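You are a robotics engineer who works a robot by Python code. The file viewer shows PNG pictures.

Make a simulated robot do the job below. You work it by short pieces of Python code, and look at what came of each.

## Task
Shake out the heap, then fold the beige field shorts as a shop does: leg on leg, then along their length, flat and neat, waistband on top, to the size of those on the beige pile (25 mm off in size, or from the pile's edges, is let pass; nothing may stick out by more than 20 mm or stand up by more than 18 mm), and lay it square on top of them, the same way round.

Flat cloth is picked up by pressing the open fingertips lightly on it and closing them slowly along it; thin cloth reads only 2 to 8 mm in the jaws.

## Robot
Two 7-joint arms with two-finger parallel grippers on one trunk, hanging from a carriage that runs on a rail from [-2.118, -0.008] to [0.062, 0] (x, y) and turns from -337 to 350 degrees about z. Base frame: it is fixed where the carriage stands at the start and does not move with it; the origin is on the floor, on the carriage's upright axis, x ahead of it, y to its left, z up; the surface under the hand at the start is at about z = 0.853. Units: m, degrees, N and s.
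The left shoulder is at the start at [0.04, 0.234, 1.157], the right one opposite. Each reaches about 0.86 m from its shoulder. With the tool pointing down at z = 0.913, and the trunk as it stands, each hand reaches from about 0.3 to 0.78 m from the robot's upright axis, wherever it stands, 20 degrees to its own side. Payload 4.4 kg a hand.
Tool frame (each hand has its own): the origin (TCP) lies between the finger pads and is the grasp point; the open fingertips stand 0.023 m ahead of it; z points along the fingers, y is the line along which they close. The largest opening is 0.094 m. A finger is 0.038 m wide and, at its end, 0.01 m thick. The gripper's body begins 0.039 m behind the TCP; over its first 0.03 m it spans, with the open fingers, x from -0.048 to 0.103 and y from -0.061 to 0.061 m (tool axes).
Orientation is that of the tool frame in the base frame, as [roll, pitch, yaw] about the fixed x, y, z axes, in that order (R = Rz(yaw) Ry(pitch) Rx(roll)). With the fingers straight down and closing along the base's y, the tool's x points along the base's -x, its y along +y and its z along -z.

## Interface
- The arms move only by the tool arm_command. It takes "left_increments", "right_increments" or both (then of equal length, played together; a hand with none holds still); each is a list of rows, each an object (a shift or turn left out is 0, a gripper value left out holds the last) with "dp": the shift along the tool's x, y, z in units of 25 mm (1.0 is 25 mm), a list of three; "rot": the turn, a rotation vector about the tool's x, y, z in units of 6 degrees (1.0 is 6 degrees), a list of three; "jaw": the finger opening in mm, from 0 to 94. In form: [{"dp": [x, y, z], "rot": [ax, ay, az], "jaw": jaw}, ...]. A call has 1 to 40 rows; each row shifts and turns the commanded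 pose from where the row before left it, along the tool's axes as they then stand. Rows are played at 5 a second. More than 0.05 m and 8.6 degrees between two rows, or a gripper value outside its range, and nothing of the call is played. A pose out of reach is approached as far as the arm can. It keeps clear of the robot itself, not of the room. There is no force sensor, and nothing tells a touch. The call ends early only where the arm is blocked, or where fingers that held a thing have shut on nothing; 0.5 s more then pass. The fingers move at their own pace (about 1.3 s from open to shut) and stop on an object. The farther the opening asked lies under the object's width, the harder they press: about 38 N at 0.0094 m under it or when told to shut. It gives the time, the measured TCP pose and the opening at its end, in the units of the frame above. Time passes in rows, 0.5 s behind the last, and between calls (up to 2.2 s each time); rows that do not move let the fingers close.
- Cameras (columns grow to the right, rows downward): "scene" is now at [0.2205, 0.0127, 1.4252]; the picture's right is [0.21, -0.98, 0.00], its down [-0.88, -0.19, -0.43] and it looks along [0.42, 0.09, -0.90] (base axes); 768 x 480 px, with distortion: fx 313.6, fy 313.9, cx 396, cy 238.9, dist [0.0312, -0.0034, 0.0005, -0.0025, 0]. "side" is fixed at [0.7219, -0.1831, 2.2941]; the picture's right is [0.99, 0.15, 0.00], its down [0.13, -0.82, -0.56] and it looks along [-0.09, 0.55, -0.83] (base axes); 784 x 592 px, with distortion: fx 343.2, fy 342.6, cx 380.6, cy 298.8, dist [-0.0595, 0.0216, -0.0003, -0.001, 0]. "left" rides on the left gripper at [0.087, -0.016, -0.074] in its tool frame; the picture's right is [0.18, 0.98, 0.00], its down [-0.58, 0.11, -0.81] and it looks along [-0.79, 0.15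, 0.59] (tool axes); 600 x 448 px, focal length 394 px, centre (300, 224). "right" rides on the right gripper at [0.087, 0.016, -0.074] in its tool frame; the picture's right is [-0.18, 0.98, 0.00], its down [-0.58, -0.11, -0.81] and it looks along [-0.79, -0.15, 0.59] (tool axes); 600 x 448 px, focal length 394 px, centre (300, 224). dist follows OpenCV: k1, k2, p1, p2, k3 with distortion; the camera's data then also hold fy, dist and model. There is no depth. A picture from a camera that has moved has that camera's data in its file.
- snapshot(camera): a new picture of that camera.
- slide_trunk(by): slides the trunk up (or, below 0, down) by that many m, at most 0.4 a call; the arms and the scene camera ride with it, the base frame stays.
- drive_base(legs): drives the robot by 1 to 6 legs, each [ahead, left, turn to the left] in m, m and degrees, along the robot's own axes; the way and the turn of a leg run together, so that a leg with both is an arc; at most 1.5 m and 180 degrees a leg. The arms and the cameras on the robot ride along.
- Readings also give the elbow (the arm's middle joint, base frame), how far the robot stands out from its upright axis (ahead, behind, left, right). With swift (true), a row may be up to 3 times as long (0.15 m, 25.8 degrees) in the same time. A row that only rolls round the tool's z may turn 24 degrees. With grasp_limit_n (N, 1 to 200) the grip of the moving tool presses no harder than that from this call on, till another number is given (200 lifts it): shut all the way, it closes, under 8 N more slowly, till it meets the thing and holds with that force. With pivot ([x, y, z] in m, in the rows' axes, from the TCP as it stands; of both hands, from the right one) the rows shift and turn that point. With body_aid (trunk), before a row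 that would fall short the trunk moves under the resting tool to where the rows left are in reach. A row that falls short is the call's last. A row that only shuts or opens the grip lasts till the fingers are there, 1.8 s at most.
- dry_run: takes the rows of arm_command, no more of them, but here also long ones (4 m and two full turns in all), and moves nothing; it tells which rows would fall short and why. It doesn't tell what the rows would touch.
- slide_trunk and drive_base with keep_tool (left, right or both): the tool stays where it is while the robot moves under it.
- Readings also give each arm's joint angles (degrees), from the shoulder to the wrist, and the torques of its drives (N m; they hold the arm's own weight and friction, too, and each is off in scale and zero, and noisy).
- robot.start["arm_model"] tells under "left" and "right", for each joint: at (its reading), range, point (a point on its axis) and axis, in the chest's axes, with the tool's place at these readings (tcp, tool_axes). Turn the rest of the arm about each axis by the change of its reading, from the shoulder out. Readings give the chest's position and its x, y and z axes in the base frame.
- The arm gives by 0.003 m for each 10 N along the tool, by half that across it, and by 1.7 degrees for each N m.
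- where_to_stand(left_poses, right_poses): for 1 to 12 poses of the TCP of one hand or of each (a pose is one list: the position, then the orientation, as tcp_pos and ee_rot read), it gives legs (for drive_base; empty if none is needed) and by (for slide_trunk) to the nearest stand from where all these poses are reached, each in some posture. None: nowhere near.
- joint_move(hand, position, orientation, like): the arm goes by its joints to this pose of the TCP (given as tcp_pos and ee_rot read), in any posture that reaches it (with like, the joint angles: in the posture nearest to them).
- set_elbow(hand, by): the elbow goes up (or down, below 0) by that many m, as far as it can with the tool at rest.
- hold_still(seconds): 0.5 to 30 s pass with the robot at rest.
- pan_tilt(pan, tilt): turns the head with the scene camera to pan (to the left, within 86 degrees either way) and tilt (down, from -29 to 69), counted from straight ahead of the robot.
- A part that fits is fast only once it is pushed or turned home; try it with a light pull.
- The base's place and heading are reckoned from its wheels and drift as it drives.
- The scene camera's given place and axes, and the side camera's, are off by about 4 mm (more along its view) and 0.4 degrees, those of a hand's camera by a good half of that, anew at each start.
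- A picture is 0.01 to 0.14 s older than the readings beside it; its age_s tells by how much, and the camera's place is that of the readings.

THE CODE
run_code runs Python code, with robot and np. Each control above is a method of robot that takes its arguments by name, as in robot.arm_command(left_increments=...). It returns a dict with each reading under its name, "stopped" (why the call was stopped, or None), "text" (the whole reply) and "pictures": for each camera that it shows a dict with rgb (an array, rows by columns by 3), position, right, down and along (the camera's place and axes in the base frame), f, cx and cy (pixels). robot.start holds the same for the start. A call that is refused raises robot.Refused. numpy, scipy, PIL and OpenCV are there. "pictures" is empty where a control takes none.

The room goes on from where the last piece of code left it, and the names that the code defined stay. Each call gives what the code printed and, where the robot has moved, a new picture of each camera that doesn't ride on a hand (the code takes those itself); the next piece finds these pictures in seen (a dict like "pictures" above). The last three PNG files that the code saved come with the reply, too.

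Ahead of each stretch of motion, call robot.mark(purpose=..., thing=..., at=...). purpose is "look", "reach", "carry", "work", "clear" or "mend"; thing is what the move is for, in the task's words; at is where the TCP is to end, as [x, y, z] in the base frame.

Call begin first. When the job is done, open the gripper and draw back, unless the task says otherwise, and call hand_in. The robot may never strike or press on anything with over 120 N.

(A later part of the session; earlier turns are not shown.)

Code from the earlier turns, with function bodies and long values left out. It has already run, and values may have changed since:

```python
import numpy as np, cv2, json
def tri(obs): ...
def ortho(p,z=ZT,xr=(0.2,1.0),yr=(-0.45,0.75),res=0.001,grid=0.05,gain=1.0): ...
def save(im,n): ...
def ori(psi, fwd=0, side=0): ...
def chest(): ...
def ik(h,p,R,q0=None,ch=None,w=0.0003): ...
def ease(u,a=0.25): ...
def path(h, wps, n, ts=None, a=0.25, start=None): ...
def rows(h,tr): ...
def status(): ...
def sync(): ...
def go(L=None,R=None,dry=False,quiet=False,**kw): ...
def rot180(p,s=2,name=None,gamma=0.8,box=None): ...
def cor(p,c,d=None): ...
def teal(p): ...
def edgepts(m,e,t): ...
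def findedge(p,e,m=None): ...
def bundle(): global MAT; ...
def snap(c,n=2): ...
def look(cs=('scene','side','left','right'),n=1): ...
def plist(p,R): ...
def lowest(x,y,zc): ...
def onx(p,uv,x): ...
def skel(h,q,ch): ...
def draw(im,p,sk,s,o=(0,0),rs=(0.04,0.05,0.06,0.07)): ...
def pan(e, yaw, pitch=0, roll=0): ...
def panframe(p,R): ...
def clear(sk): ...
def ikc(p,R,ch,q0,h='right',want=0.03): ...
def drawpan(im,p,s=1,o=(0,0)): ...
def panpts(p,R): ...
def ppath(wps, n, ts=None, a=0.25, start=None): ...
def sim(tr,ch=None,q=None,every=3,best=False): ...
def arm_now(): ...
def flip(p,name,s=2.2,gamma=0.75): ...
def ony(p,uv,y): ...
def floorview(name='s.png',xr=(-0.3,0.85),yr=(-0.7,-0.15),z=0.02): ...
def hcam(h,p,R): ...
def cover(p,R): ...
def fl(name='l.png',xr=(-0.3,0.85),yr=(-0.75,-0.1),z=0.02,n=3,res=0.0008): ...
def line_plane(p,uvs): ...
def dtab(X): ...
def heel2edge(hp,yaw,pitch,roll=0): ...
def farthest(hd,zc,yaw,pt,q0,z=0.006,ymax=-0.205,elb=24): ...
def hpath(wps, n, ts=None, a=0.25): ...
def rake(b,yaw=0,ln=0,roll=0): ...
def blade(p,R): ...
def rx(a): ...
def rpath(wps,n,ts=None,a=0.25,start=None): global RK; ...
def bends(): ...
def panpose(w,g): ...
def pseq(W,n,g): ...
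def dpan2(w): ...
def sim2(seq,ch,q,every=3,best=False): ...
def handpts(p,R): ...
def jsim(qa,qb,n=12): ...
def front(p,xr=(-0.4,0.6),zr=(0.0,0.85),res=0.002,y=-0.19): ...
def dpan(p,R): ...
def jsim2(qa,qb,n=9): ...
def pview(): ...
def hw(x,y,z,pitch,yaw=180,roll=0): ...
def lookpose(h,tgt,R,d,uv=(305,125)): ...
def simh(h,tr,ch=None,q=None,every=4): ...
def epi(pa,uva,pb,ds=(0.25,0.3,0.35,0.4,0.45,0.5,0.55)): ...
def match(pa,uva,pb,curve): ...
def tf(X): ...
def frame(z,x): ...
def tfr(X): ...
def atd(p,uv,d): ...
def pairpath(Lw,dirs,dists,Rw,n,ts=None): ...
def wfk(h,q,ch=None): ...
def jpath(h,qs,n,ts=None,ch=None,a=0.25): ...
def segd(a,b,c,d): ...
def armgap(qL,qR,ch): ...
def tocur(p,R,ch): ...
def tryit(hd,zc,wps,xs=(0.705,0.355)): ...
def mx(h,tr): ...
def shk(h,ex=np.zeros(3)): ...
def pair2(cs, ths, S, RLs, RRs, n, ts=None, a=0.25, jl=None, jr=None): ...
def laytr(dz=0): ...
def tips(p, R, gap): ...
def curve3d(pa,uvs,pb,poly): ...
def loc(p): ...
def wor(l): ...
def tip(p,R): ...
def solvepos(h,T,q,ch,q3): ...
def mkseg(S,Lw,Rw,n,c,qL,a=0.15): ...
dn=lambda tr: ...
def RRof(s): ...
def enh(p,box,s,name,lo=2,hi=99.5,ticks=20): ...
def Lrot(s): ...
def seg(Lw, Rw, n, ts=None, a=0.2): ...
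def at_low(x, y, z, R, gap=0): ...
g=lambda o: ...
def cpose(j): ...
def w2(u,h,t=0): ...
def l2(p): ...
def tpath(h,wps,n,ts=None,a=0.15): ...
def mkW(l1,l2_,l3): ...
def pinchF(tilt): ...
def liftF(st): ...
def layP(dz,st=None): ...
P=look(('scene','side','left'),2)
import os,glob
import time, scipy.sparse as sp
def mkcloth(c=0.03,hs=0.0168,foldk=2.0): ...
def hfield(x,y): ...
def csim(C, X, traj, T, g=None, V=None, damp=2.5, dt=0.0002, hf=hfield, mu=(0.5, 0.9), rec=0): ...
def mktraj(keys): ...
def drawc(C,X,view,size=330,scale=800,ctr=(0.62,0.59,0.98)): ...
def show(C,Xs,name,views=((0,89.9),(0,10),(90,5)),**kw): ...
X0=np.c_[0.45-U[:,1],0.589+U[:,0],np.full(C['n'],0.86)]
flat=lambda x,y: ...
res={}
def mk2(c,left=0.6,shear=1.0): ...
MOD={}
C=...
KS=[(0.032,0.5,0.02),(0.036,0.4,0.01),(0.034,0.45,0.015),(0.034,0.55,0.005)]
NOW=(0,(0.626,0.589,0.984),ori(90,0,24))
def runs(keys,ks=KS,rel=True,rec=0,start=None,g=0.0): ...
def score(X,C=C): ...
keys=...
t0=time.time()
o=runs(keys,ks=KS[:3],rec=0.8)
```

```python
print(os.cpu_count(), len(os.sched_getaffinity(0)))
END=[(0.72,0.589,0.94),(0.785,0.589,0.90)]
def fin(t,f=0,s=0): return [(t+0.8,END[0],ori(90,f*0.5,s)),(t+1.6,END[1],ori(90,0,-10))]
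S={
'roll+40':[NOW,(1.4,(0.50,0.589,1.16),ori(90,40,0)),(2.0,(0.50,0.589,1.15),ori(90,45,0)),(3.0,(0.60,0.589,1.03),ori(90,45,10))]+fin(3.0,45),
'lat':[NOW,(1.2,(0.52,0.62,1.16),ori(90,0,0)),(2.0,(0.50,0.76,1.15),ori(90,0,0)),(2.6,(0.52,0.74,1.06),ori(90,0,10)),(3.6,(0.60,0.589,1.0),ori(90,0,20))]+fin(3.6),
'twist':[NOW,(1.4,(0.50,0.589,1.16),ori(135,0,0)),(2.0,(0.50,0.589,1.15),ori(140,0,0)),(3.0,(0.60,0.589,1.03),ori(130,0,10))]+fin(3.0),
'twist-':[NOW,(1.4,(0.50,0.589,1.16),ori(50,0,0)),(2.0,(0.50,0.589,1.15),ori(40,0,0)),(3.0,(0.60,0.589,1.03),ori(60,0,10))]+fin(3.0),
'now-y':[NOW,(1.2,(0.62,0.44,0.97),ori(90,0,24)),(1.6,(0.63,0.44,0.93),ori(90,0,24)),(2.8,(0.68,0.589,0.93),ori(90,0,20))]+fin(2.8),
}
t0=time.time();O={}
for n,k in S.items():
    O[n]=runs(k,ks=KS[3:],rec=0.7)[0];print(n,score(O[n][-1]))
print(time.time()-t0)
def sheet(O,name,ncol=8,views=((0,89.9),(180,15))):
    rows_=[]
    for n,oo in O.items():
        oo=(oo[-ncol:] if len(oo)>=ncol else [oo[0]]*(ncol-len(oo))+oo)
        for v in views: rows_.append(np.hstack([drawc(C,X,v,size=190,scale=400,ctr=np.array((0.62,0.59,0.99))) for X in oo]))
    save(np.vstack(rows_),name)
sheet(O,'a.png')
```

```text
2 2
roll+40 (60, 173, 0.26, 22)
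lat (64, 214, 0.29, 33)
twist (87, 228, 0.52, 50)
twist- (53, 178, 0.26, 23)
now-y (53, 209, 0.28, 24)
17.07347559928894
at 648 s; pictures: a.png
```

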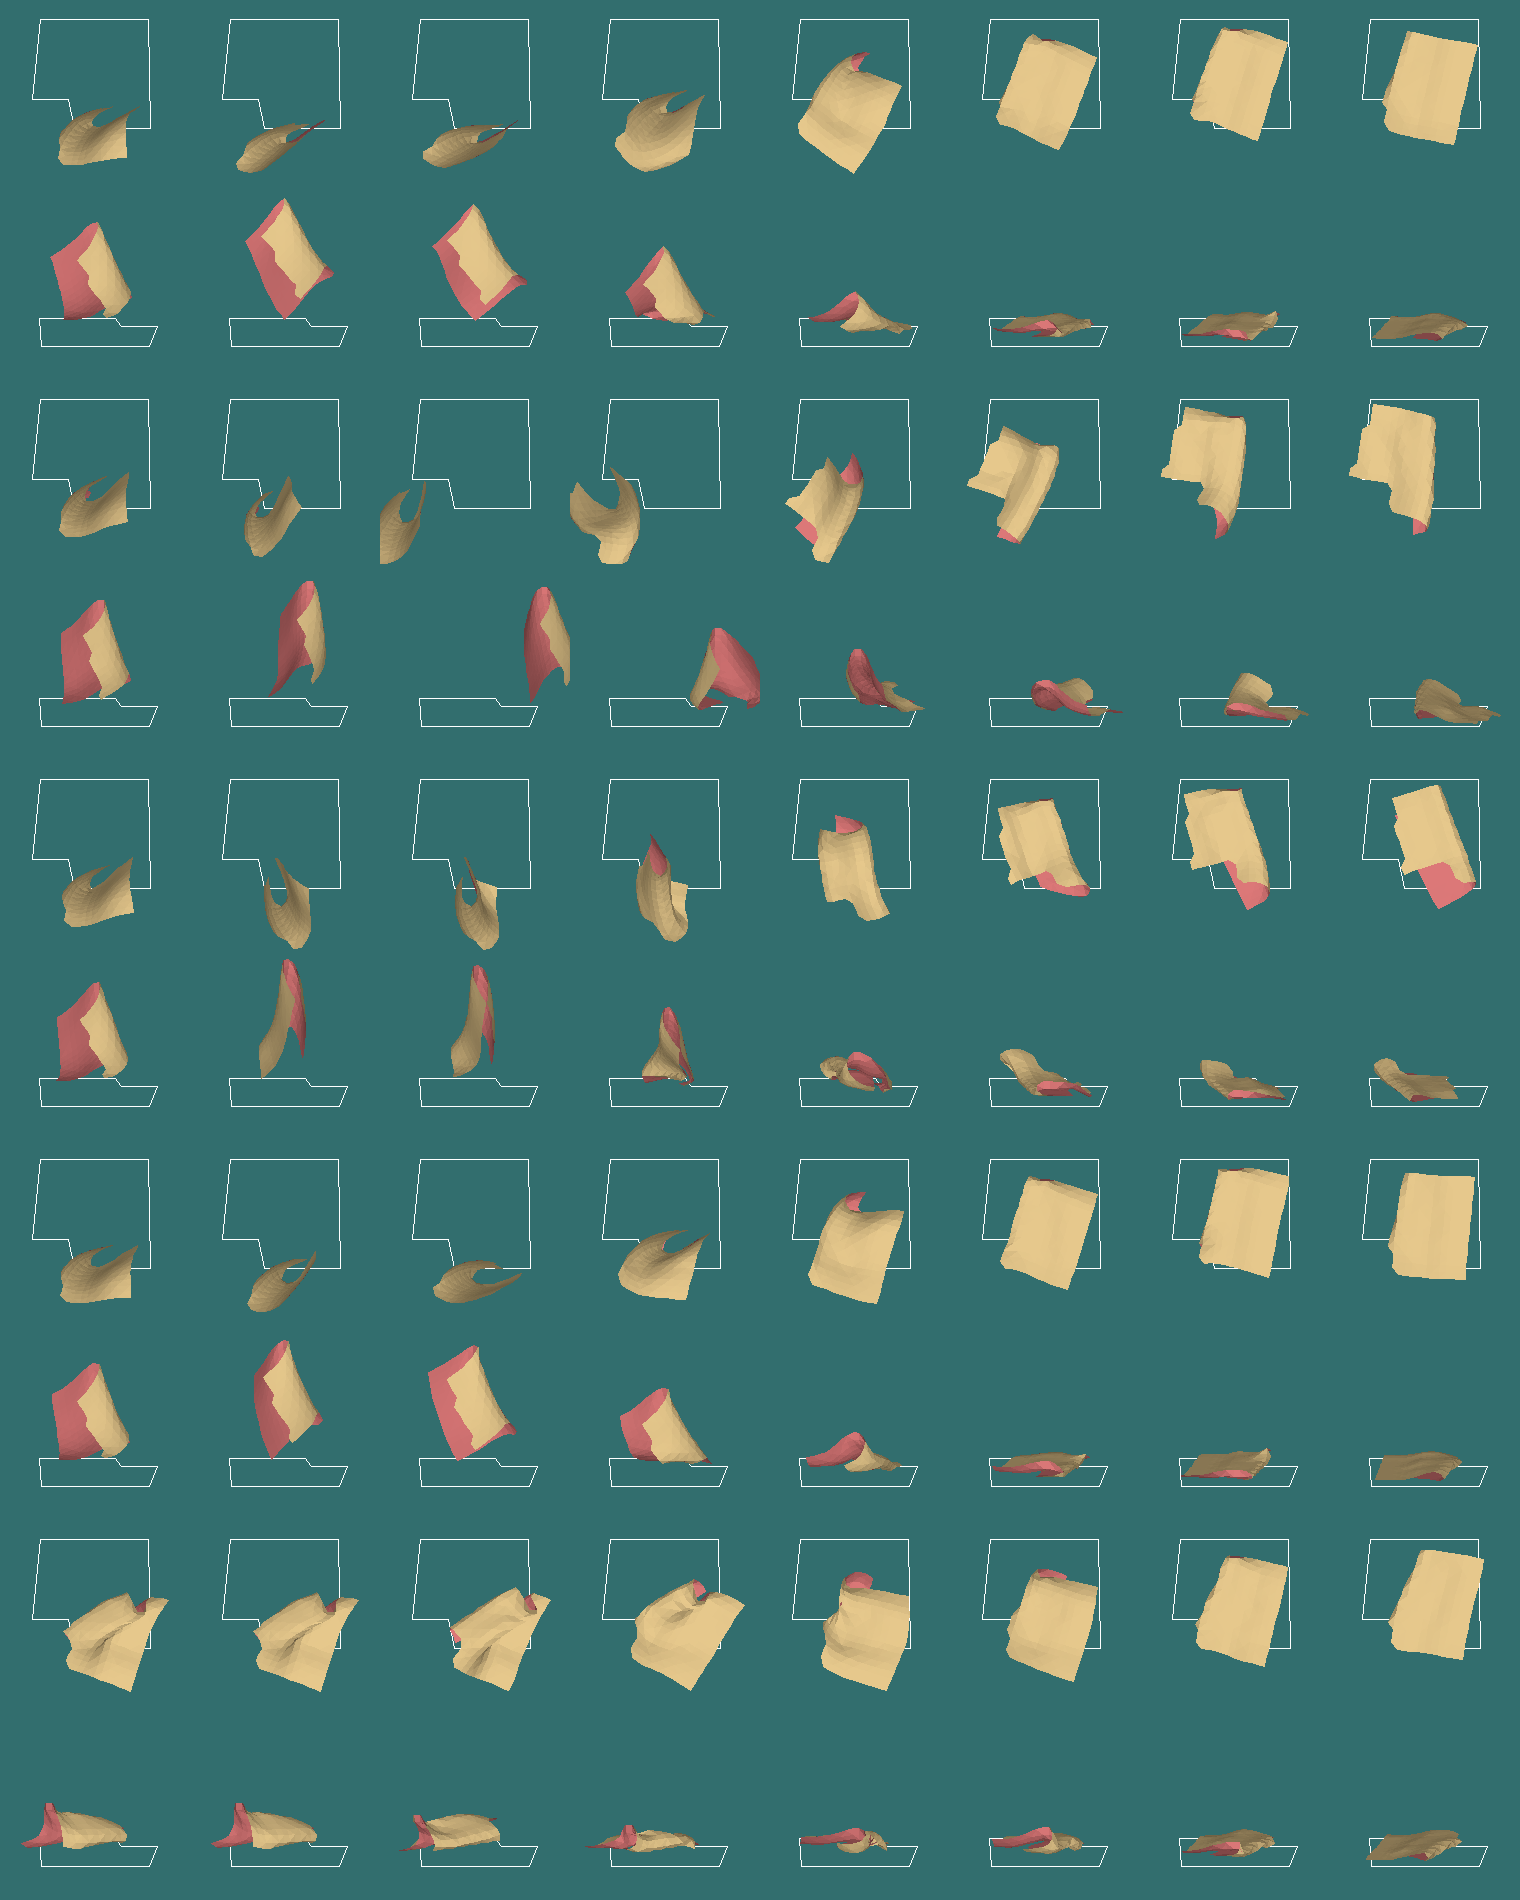

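```python
def flatX(C,x,y,z=0.86,ang=0):
    U=C['U'];c,s=np.cos(np.radians(ang)),np.sin(np.radians(ang));a=-U[:,1];b=U[:,0]
    return np.c_[x+c*a-s*b,y+s*a+c*b,np.full(len(U),z)]
K0=KS[3];C=MOD[K0][0]
O={};t0=time.time()
k=[NOW,(1.2,(0.53,0.589,1.15),ori(90,0,0)),(2.0,(0.44,0.589,1.04),ori(90,0,-30)),(3.0,(0.29,0.589,0.90),ori(90,0,-50)),(3.4,(0.28,0.589,0.89),ori(90,0,-50)),(4.8,(0.45,0.589,1.15),ori(90,0,-20)),(5.8,(0.58,0.589,1.04),ori(90,0,0))]+fin(5.8)
O['rev']=runs(k,ks=[K0],rec=0.8)[0];print(score(O['rev'][-1]))
# low drag from in front
st={K0:flatX(C,0.52,0.589)}
k=[(0,(0.503,0.589,0.86),ori(90,0,90)),(0.5,(0.503,0.589,0.87),ori(90,0,20)),(1.2,(0.51,0.589,0.93),ori(90,0,30)),(2.2,(0.62,0.589,0.935),ori(90,0,30)),(3.0,(0.72,0.589,0.92),ori(90,0,10)),(3.8,END[1],ori(90,0,-10))]
O['low']=runs(k,ks=[K0],rec=0.5,start=st)[0];print(score(O['low'][-1]))
# right corner grip
st={K0:flatX(C,0.50,0.25)}
g=-0.12;yc=0.589+g
k=[(0,(0.483,0.25+g,0.86),ori(90,0,90)),(0.5,(0.483,0.25+g,0.87),ori(90,0,20)),(2.0,(0.42,0.25,1.22),ori(90,-40,0)),(3.4,(0.52,0.72,1.22),ori(90,-30,10)),(4.4,(0.62,0.62,1.06),ori(90,-20,20)),(5.2,(0.72,0.53,0.94),ori(90,0,10)),(6.0,(0.785,yc,0.90),ori(90,0,-10))]
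O['rc']=runs(k,ks=[K0],rec=0.7,start=st,g=g)[0];print(score(O['rc'][-1]))
g=0.105;yc=0.589+g
k=[(0,(0.483,0.25+g,0.86),ori(90,0,90)),(0.5,(0.483,0.25+g,0.87),ori(90,0,20)),(2.0,(0.42,0.27,1.22),ori(90,40,0)),(3.4,(0.52,0.43,1.22),ori(90,30,10)),(4.4,(0.62,0.53,1.06),ori(90,20,20)),(5.2,(0.72,0.63,0.94),ori(90,0,10)),(6.0,(0.785,yc,0.90),ori(90,0,-10))]
O['lc']=runs(k,ks=[K0],rec=0.7,start=st,g=g)[0];print(score(O['lc'][-1]))
print(time.time()-t0)
def sheet(O,name,ncol=9,views=((0,89.9),(180,15)),ctr=(0.56,0.59,1.0)):
    rows_=[]
    for n,oo in O.items():
        oo=(oo[-ncol:] if len(oo)>=ncol else [oo[0]]*(ncol-len(oo))+oo)
        for v in views: rows_.append(np.hstack([drawc(C,X,v,size=200,scale=360,ctr=np.array(ctr)) for X in oo]))
    save(np.vstack(rows_),name)
sheet(O,'a.png')
```

```text
(22, 50, 0.0, 0)
(17, 39, 0.0, 0)
(25, 43, 0.0, 1)
(25, 32, 0.0, 1)
13.249725818634033
at 648 s; pictures: a.png
```

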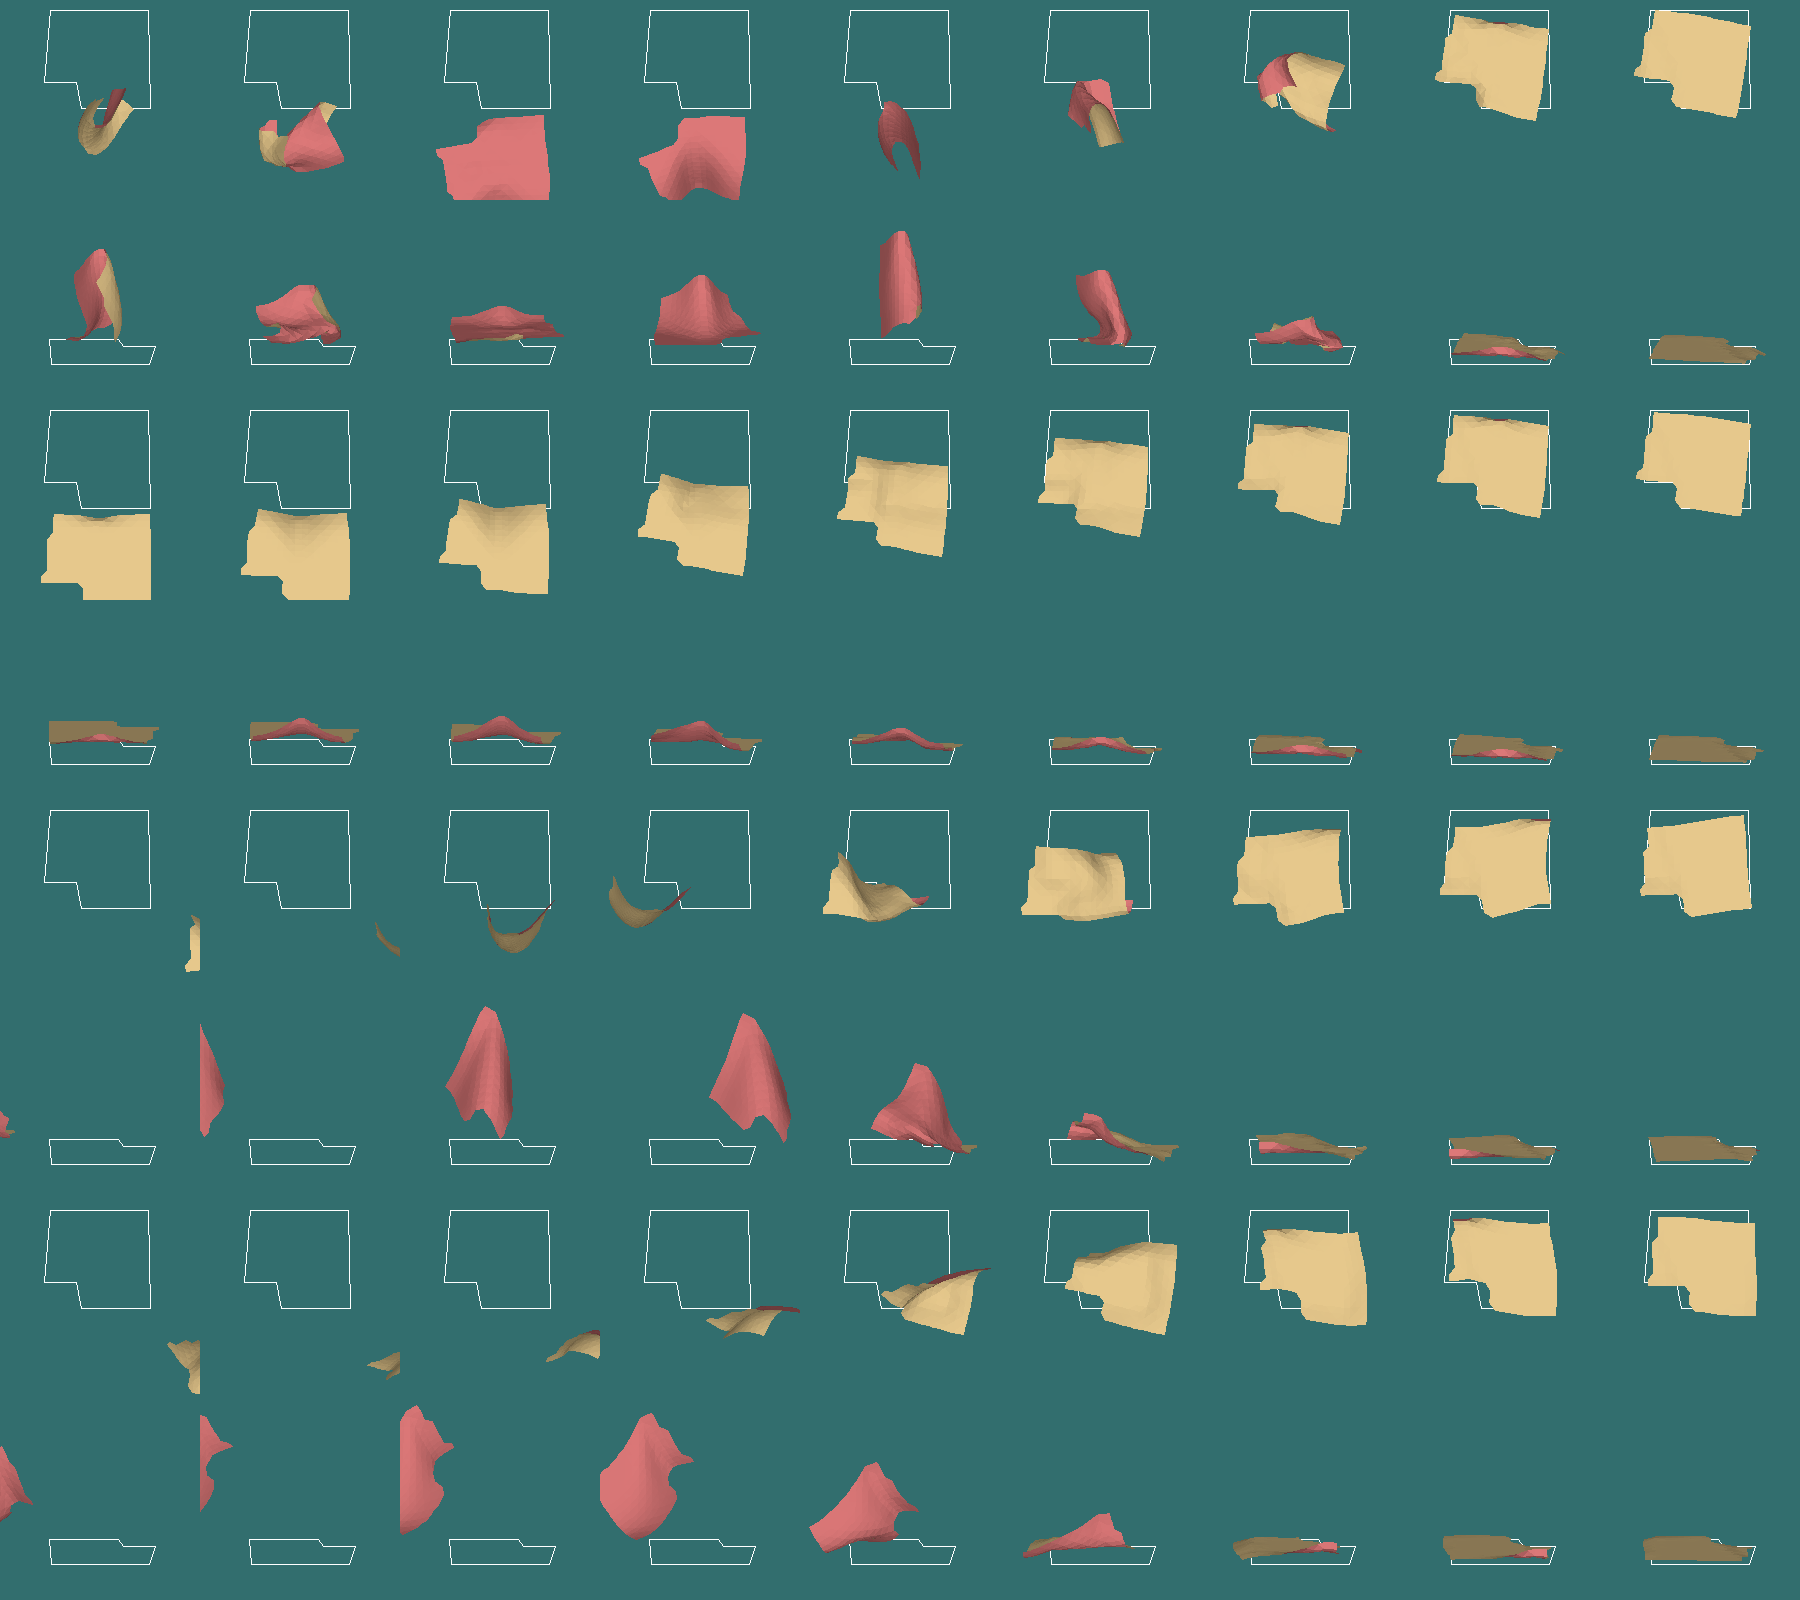

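```python
save(ortho(P['side'],0.853,(-0.3,1.0),(-0.3,1.05),0.0013,grid=0.1),'a.png')
```

```text
at 648 s; pictures: a.png
```

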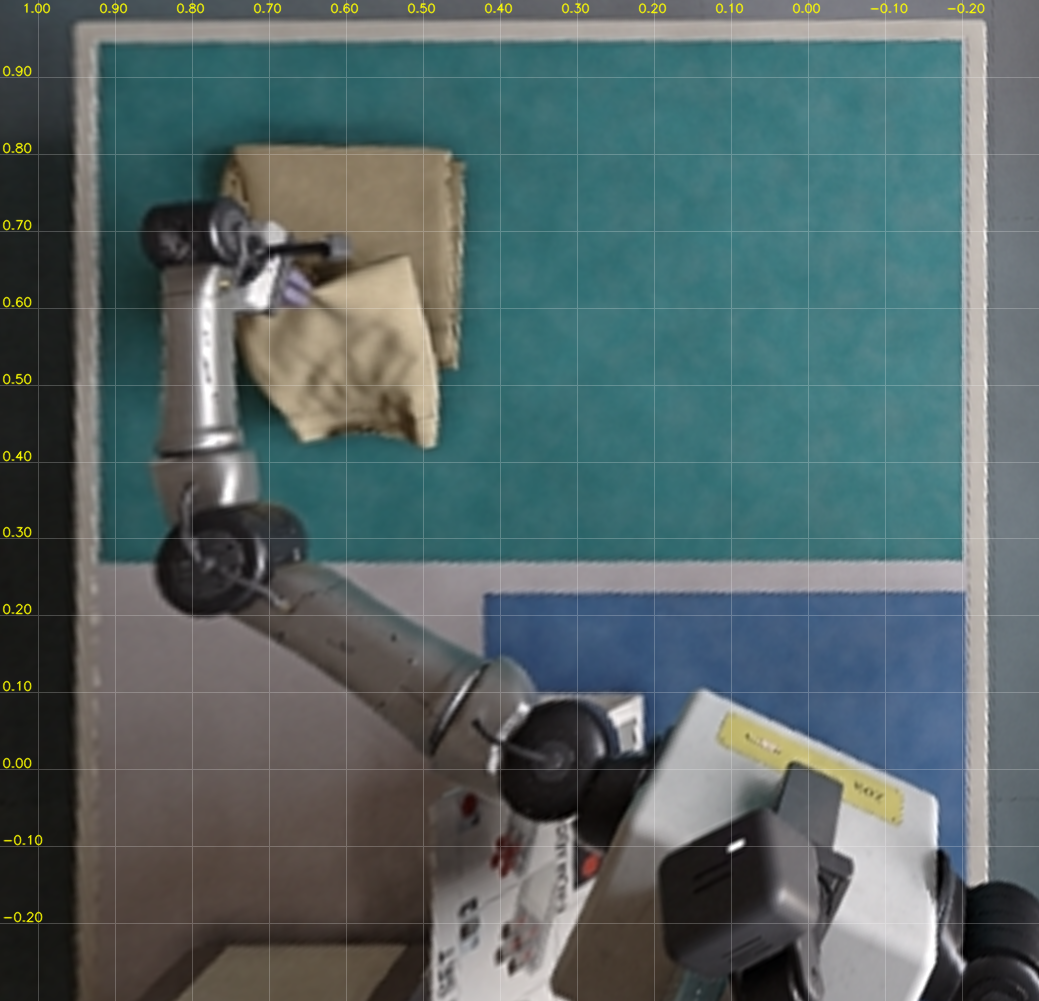

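```python
k1=[NOW,(1.2,(0.50,0.589,1.12),ori(90,0,0)),(2.0,(0.38,0.589,1.06),ori(90,0,-25)),(2.8,(0.27,0.589,0.95),ori(90,0,-45)),(3.4,(0.21,0.589,0.885),ori(90,0,-50))]
t0=time.time();O={}
for K in KS:
    O[K]=runs(k1,ks=[K],rec=0.45,rel=False)[0]
print(time.time()-t0)
sheet(O,'a.png',ctr=(0.45,0.59,1.0))
UPS={K:O[K][-1] for K in KS}
for K in KS: print(np.round(UPS[K][[0,16,-1,-11]],3).tolist())
```

```text
7.795424222946167
[[0.188, 0.454, 0.871], [0.182, 0.714, 0.867], [0.442, 0.625, 0.859], [0.444, 0.457, 0.865]]
[[0.184, 0.456, 0.869], [0.186, 0.715, 0.868], [0.444, 0.619, 0.859], [0.44, 0.451, 0.859]]
[[0.184, 0.456, 0.865], [0.185, 0.715, 0.867], [0.443, 0.619, 0.859], [0.44, 0.451, 0.859]]
[[0.194, 0.455, 0.865], [0.176, 0.712, 0.864], [0.441, 0.634, 0.859], [0.45, 0.466, 0.859]]
at 648 s; pictures: a.png
```

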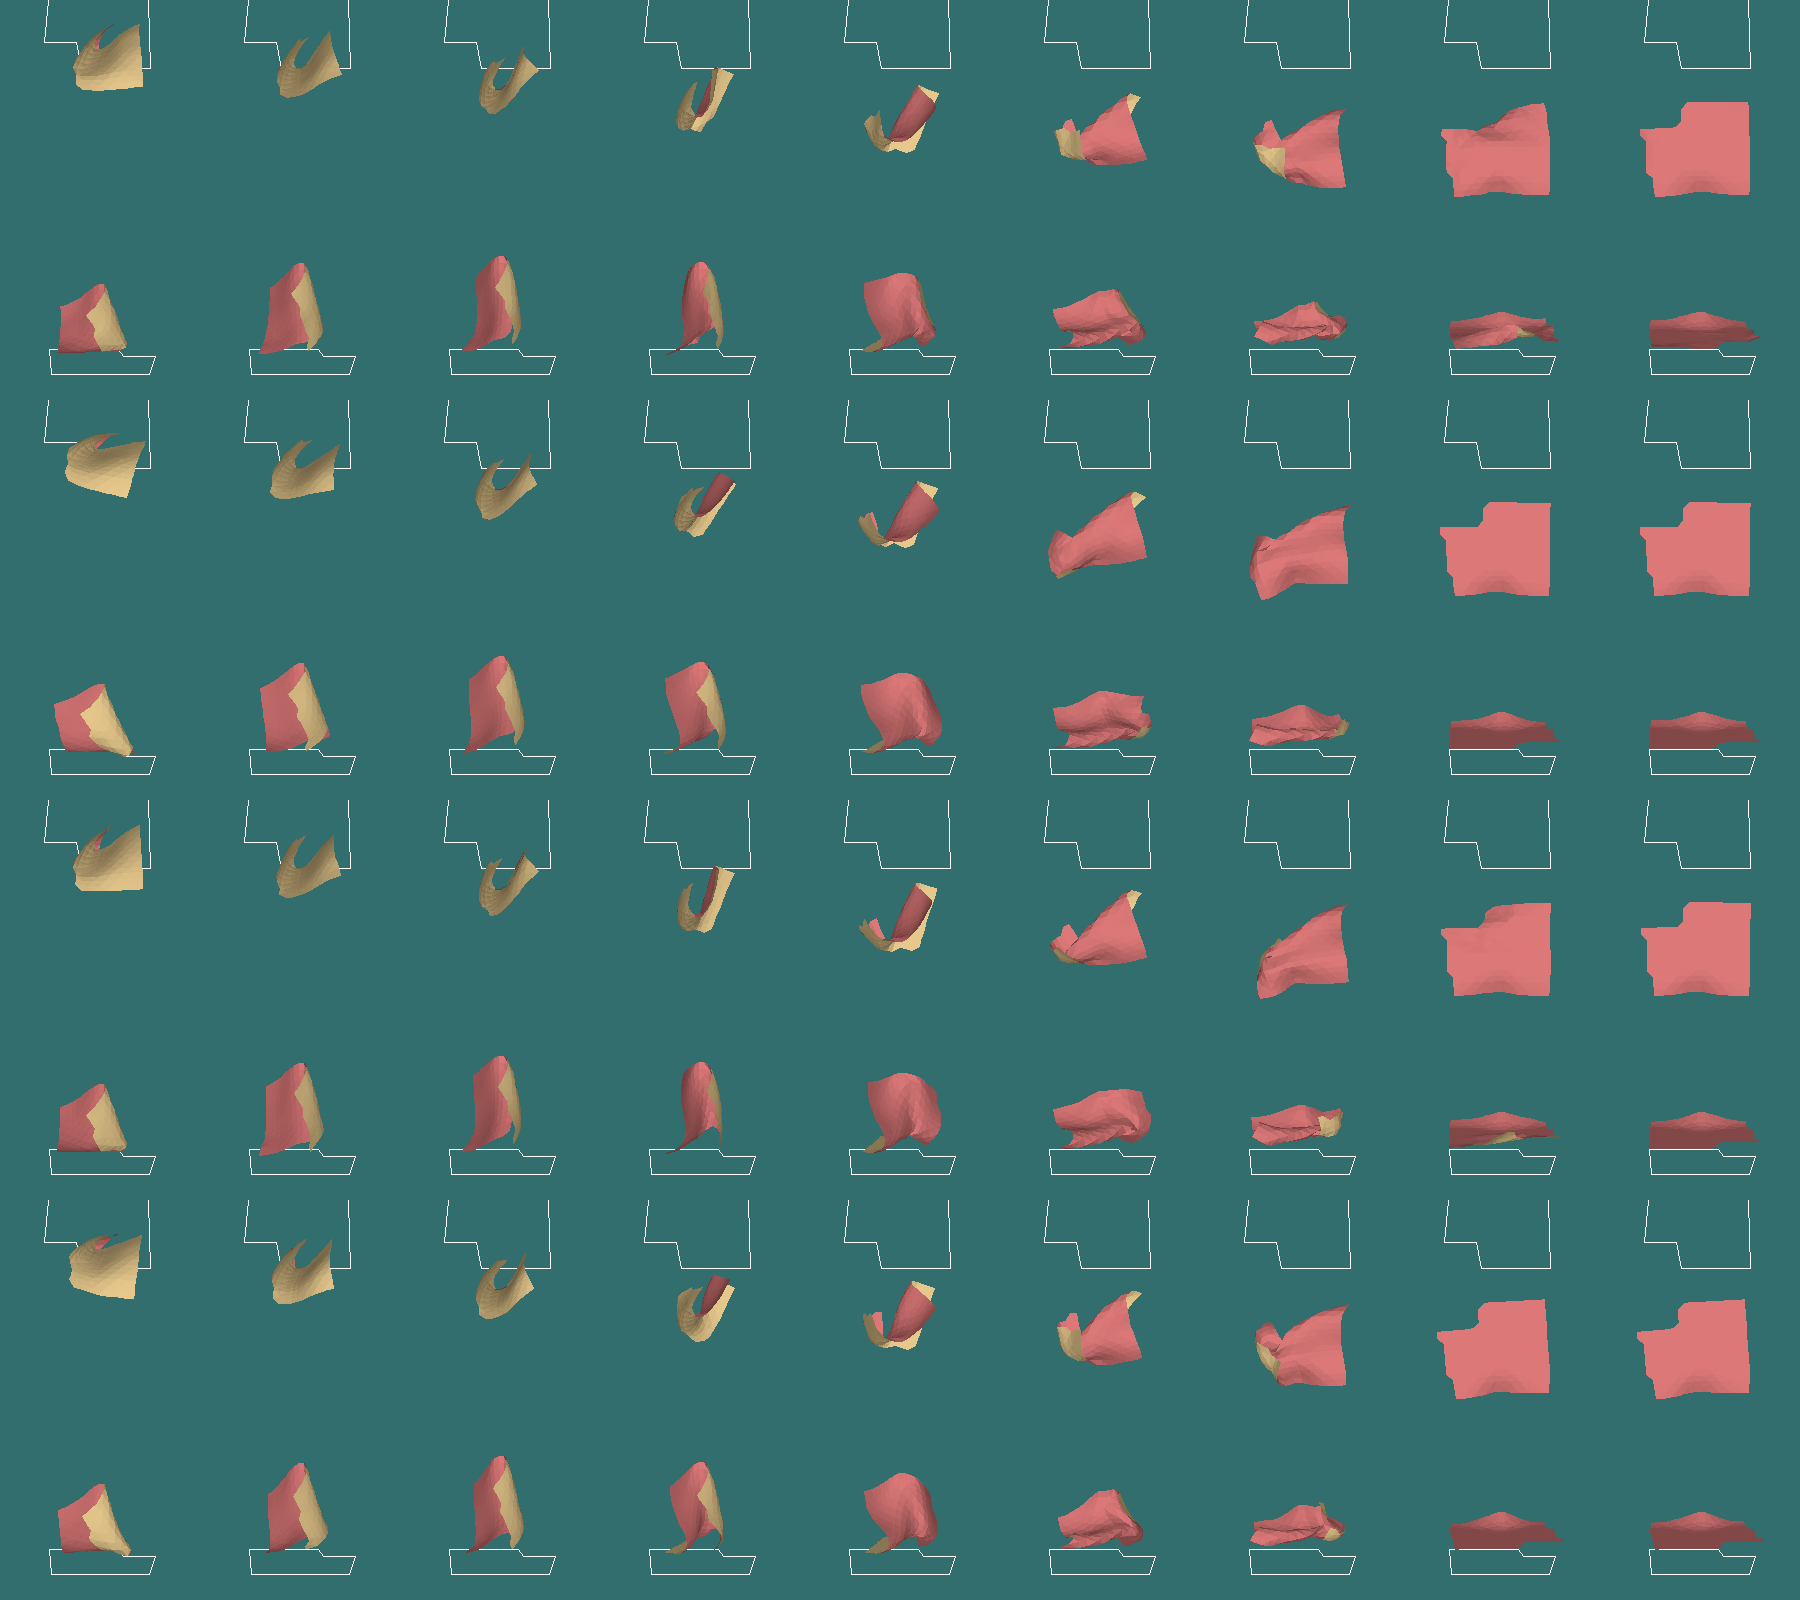

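```python
k1=[NOW,(1.2,(0.49,0.575,1.165),ori(90,0,0)),(2.0,(0.39,0.56,1.08),ori(90,0,-25)),(2.8,(0.28,0.55,0.96),ori(90,0,-45)),(3.6,(0.20,0.545,0.885),ori(90,0,-50))]
t0=time.time();O={}
for K in KS: O[K]=runs(k1,ks=[K],rec=0.45,rel=False)[0]
sheet(O,'b.png',ctr=(0.45,0.59,1.0))
UPS={K:O[K][-1] for K in KS}
U0=(0,)+k1[-1][1:]
S={'high':[U0,(1.4,(0.42,0.545,1.15),ori(90,0,-20)),(2.2,(0.55,0.55,1.06),ori(90,0,0)),(3.0,(0.68,0.57,0.945),ori(90,0,10)),(4.0,END[1],ori(90,0,-10))],
'low':[U0,(0.9,(0.30,0.545,0.99),ori(90,0,-20)),(1.8,(0.48,0.545,1.02),ori(90,0,10)),(2.8,(0.66,0.565,0.97),ori(90,0,20)),(4.0,END[1],ori(90,0,-10))],
}
O={}
for n,k in S.items():
    for K in (KS[0],KS[3]):
        O[n,K]=runs(k,ks=[K],rec=0.5,start=UPS)[0];print(n,K,score(O[n,K][-1]))
print(time.time()-t0)
sheet(O,'a.png',views=((0,89.9),(90,8)))
```

```text
high (0.032, 0.5, 0.02) (9, 16, 0.0, 0)
high (0.034, 0.55, 0.005) (15, 28, 0.0, 0)
low (0.032, 0.5, 0.02) (26, 200, 0.21, 25)
low (0.034, 0.55, 0.005) (31, 155, 0.17, 24)
19.79179286956787
at 648 s; pictures: b.png, a.png
```

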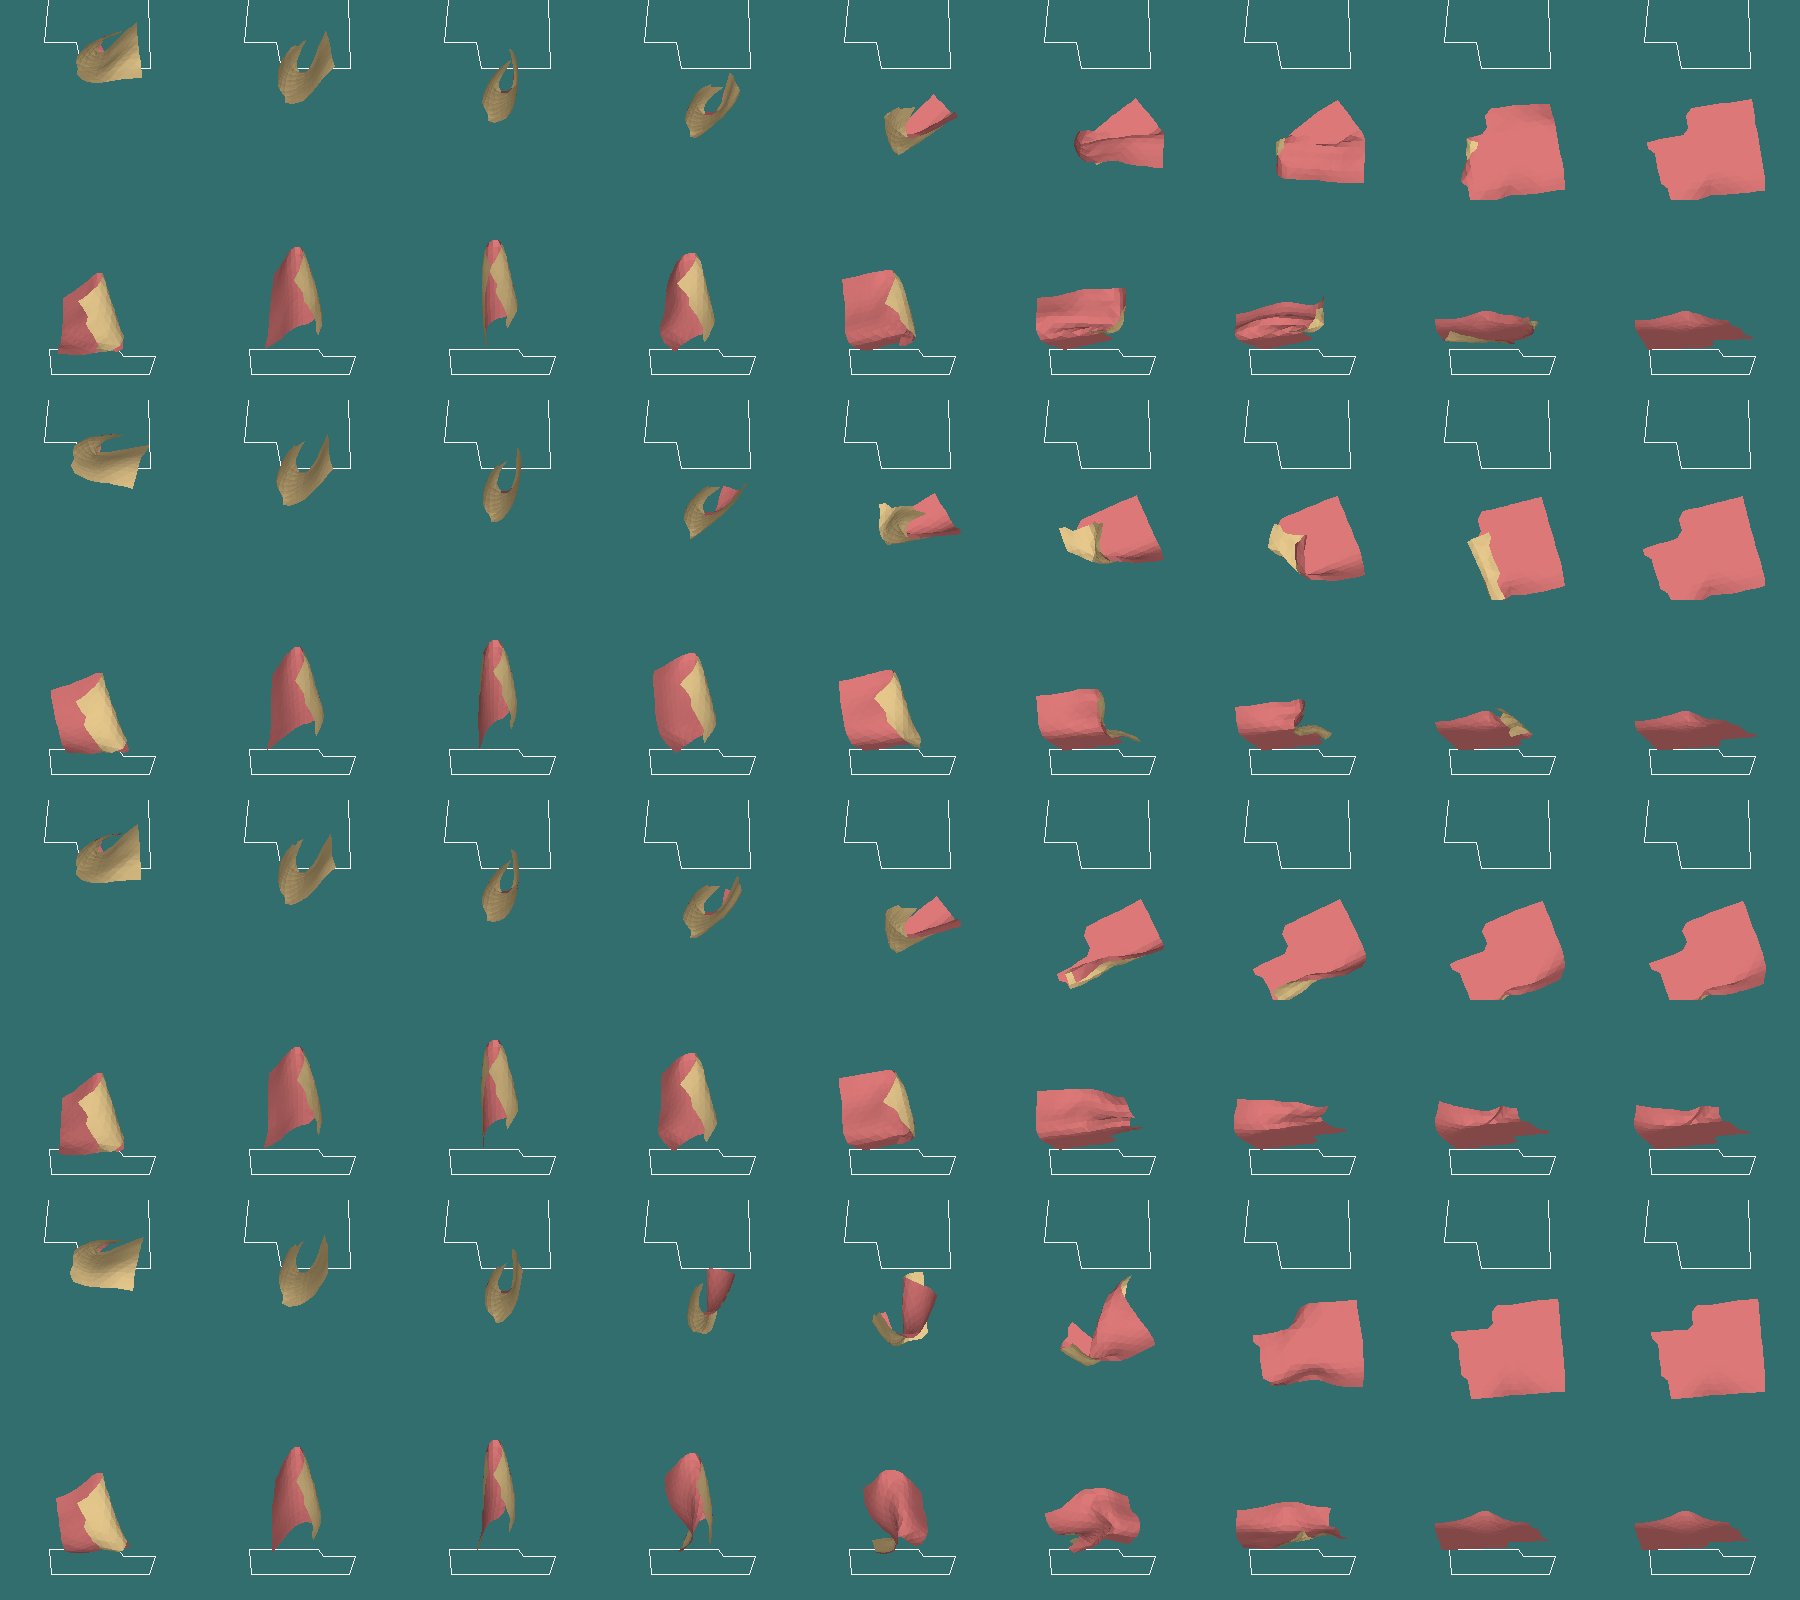

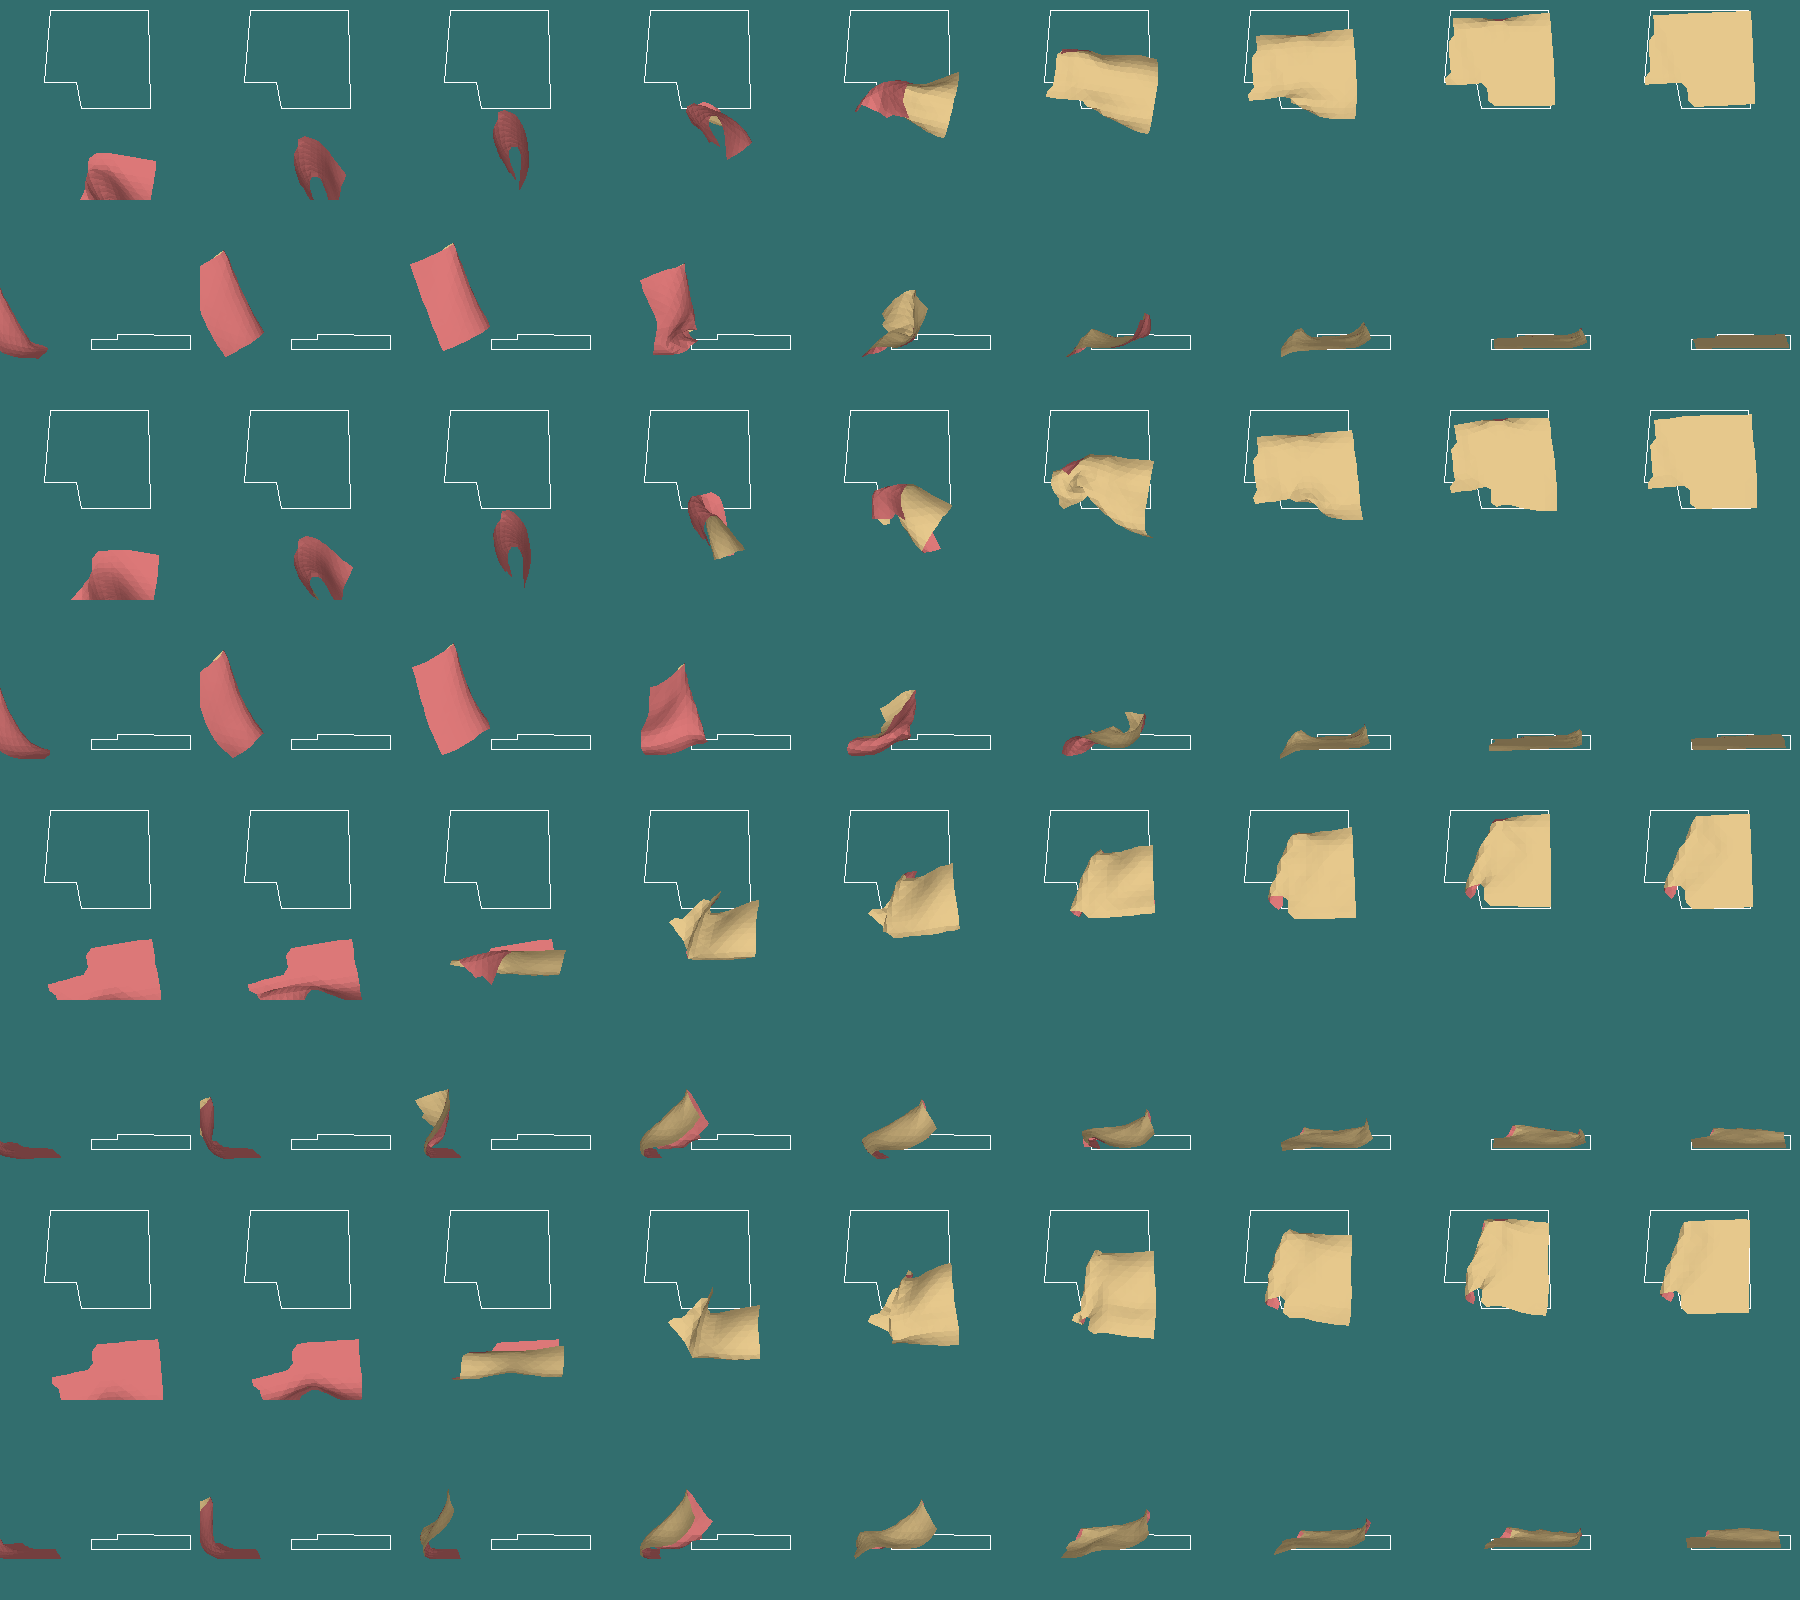

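```python
k1=[NOW,(0.8,(0.57,0.585,1.09),ori(90,0,15)),(1.6,(0.48,0.58,1.15),ori(90,0,0)),(2.3,(0.38,0.57,1.135),ori(90,0,-20)),(3.0,(0.29,0.565,1.08),ori(90,0,-38)),(3.8,(0.215,0.56,0.99),ori(90,0,-52)),(4.8,(0.17,0.555,0.885),ori(90,0,-60))]
t0=time.time();O={}
for K in KS: O[K]=runs(k1,ks=[K],rec=0.5,rel=False)[0]
sheet(O,'b.png',ctr=(0.36,0.59,1.0),views=((0,89.9),(90,8)))
UPS={K:O[K][-1] for K in KS}
U0=(0,)+k1[-1][1:]
k2=[U0,(0.9,(0.25,0.55,1.04),ori(90,0,-40)),(1.8,(0.41,0.545,1.15),ori(90,0,0)),(2.5,(0.52,0.55,1.135),ori(90,0,20)),(3.2,(0.62,0.56,1.08),ori(90,0,25)),(4.0,(0.71,0.575,0.995),ori(90,0,15)),(5.2,END[1],ori(90,0,-10))]
O={}
for K in KS:
    O[K]=runs(k2,ks=[K],rec=0.5,start=UPS)[0];print(K,score(O[K][-1]))
print(time.time()-t0)
sheet(O,'a.png',views=((0,89.9),(90,8)))
```

```text
(0.032, 0.5, 0.02) (32, 176, 0.23, 16)
(0.036, 0.4, 0.01) (11, 81, 0.04, 30)
(0.034, 0.45, 0.015) (17, 28, 0.0, 0)
(0.034, 0.55, 0.005) (26, 39, 0.0, 1)
24.45913577079773
at 648 s; pictures: b.png, a.png
```

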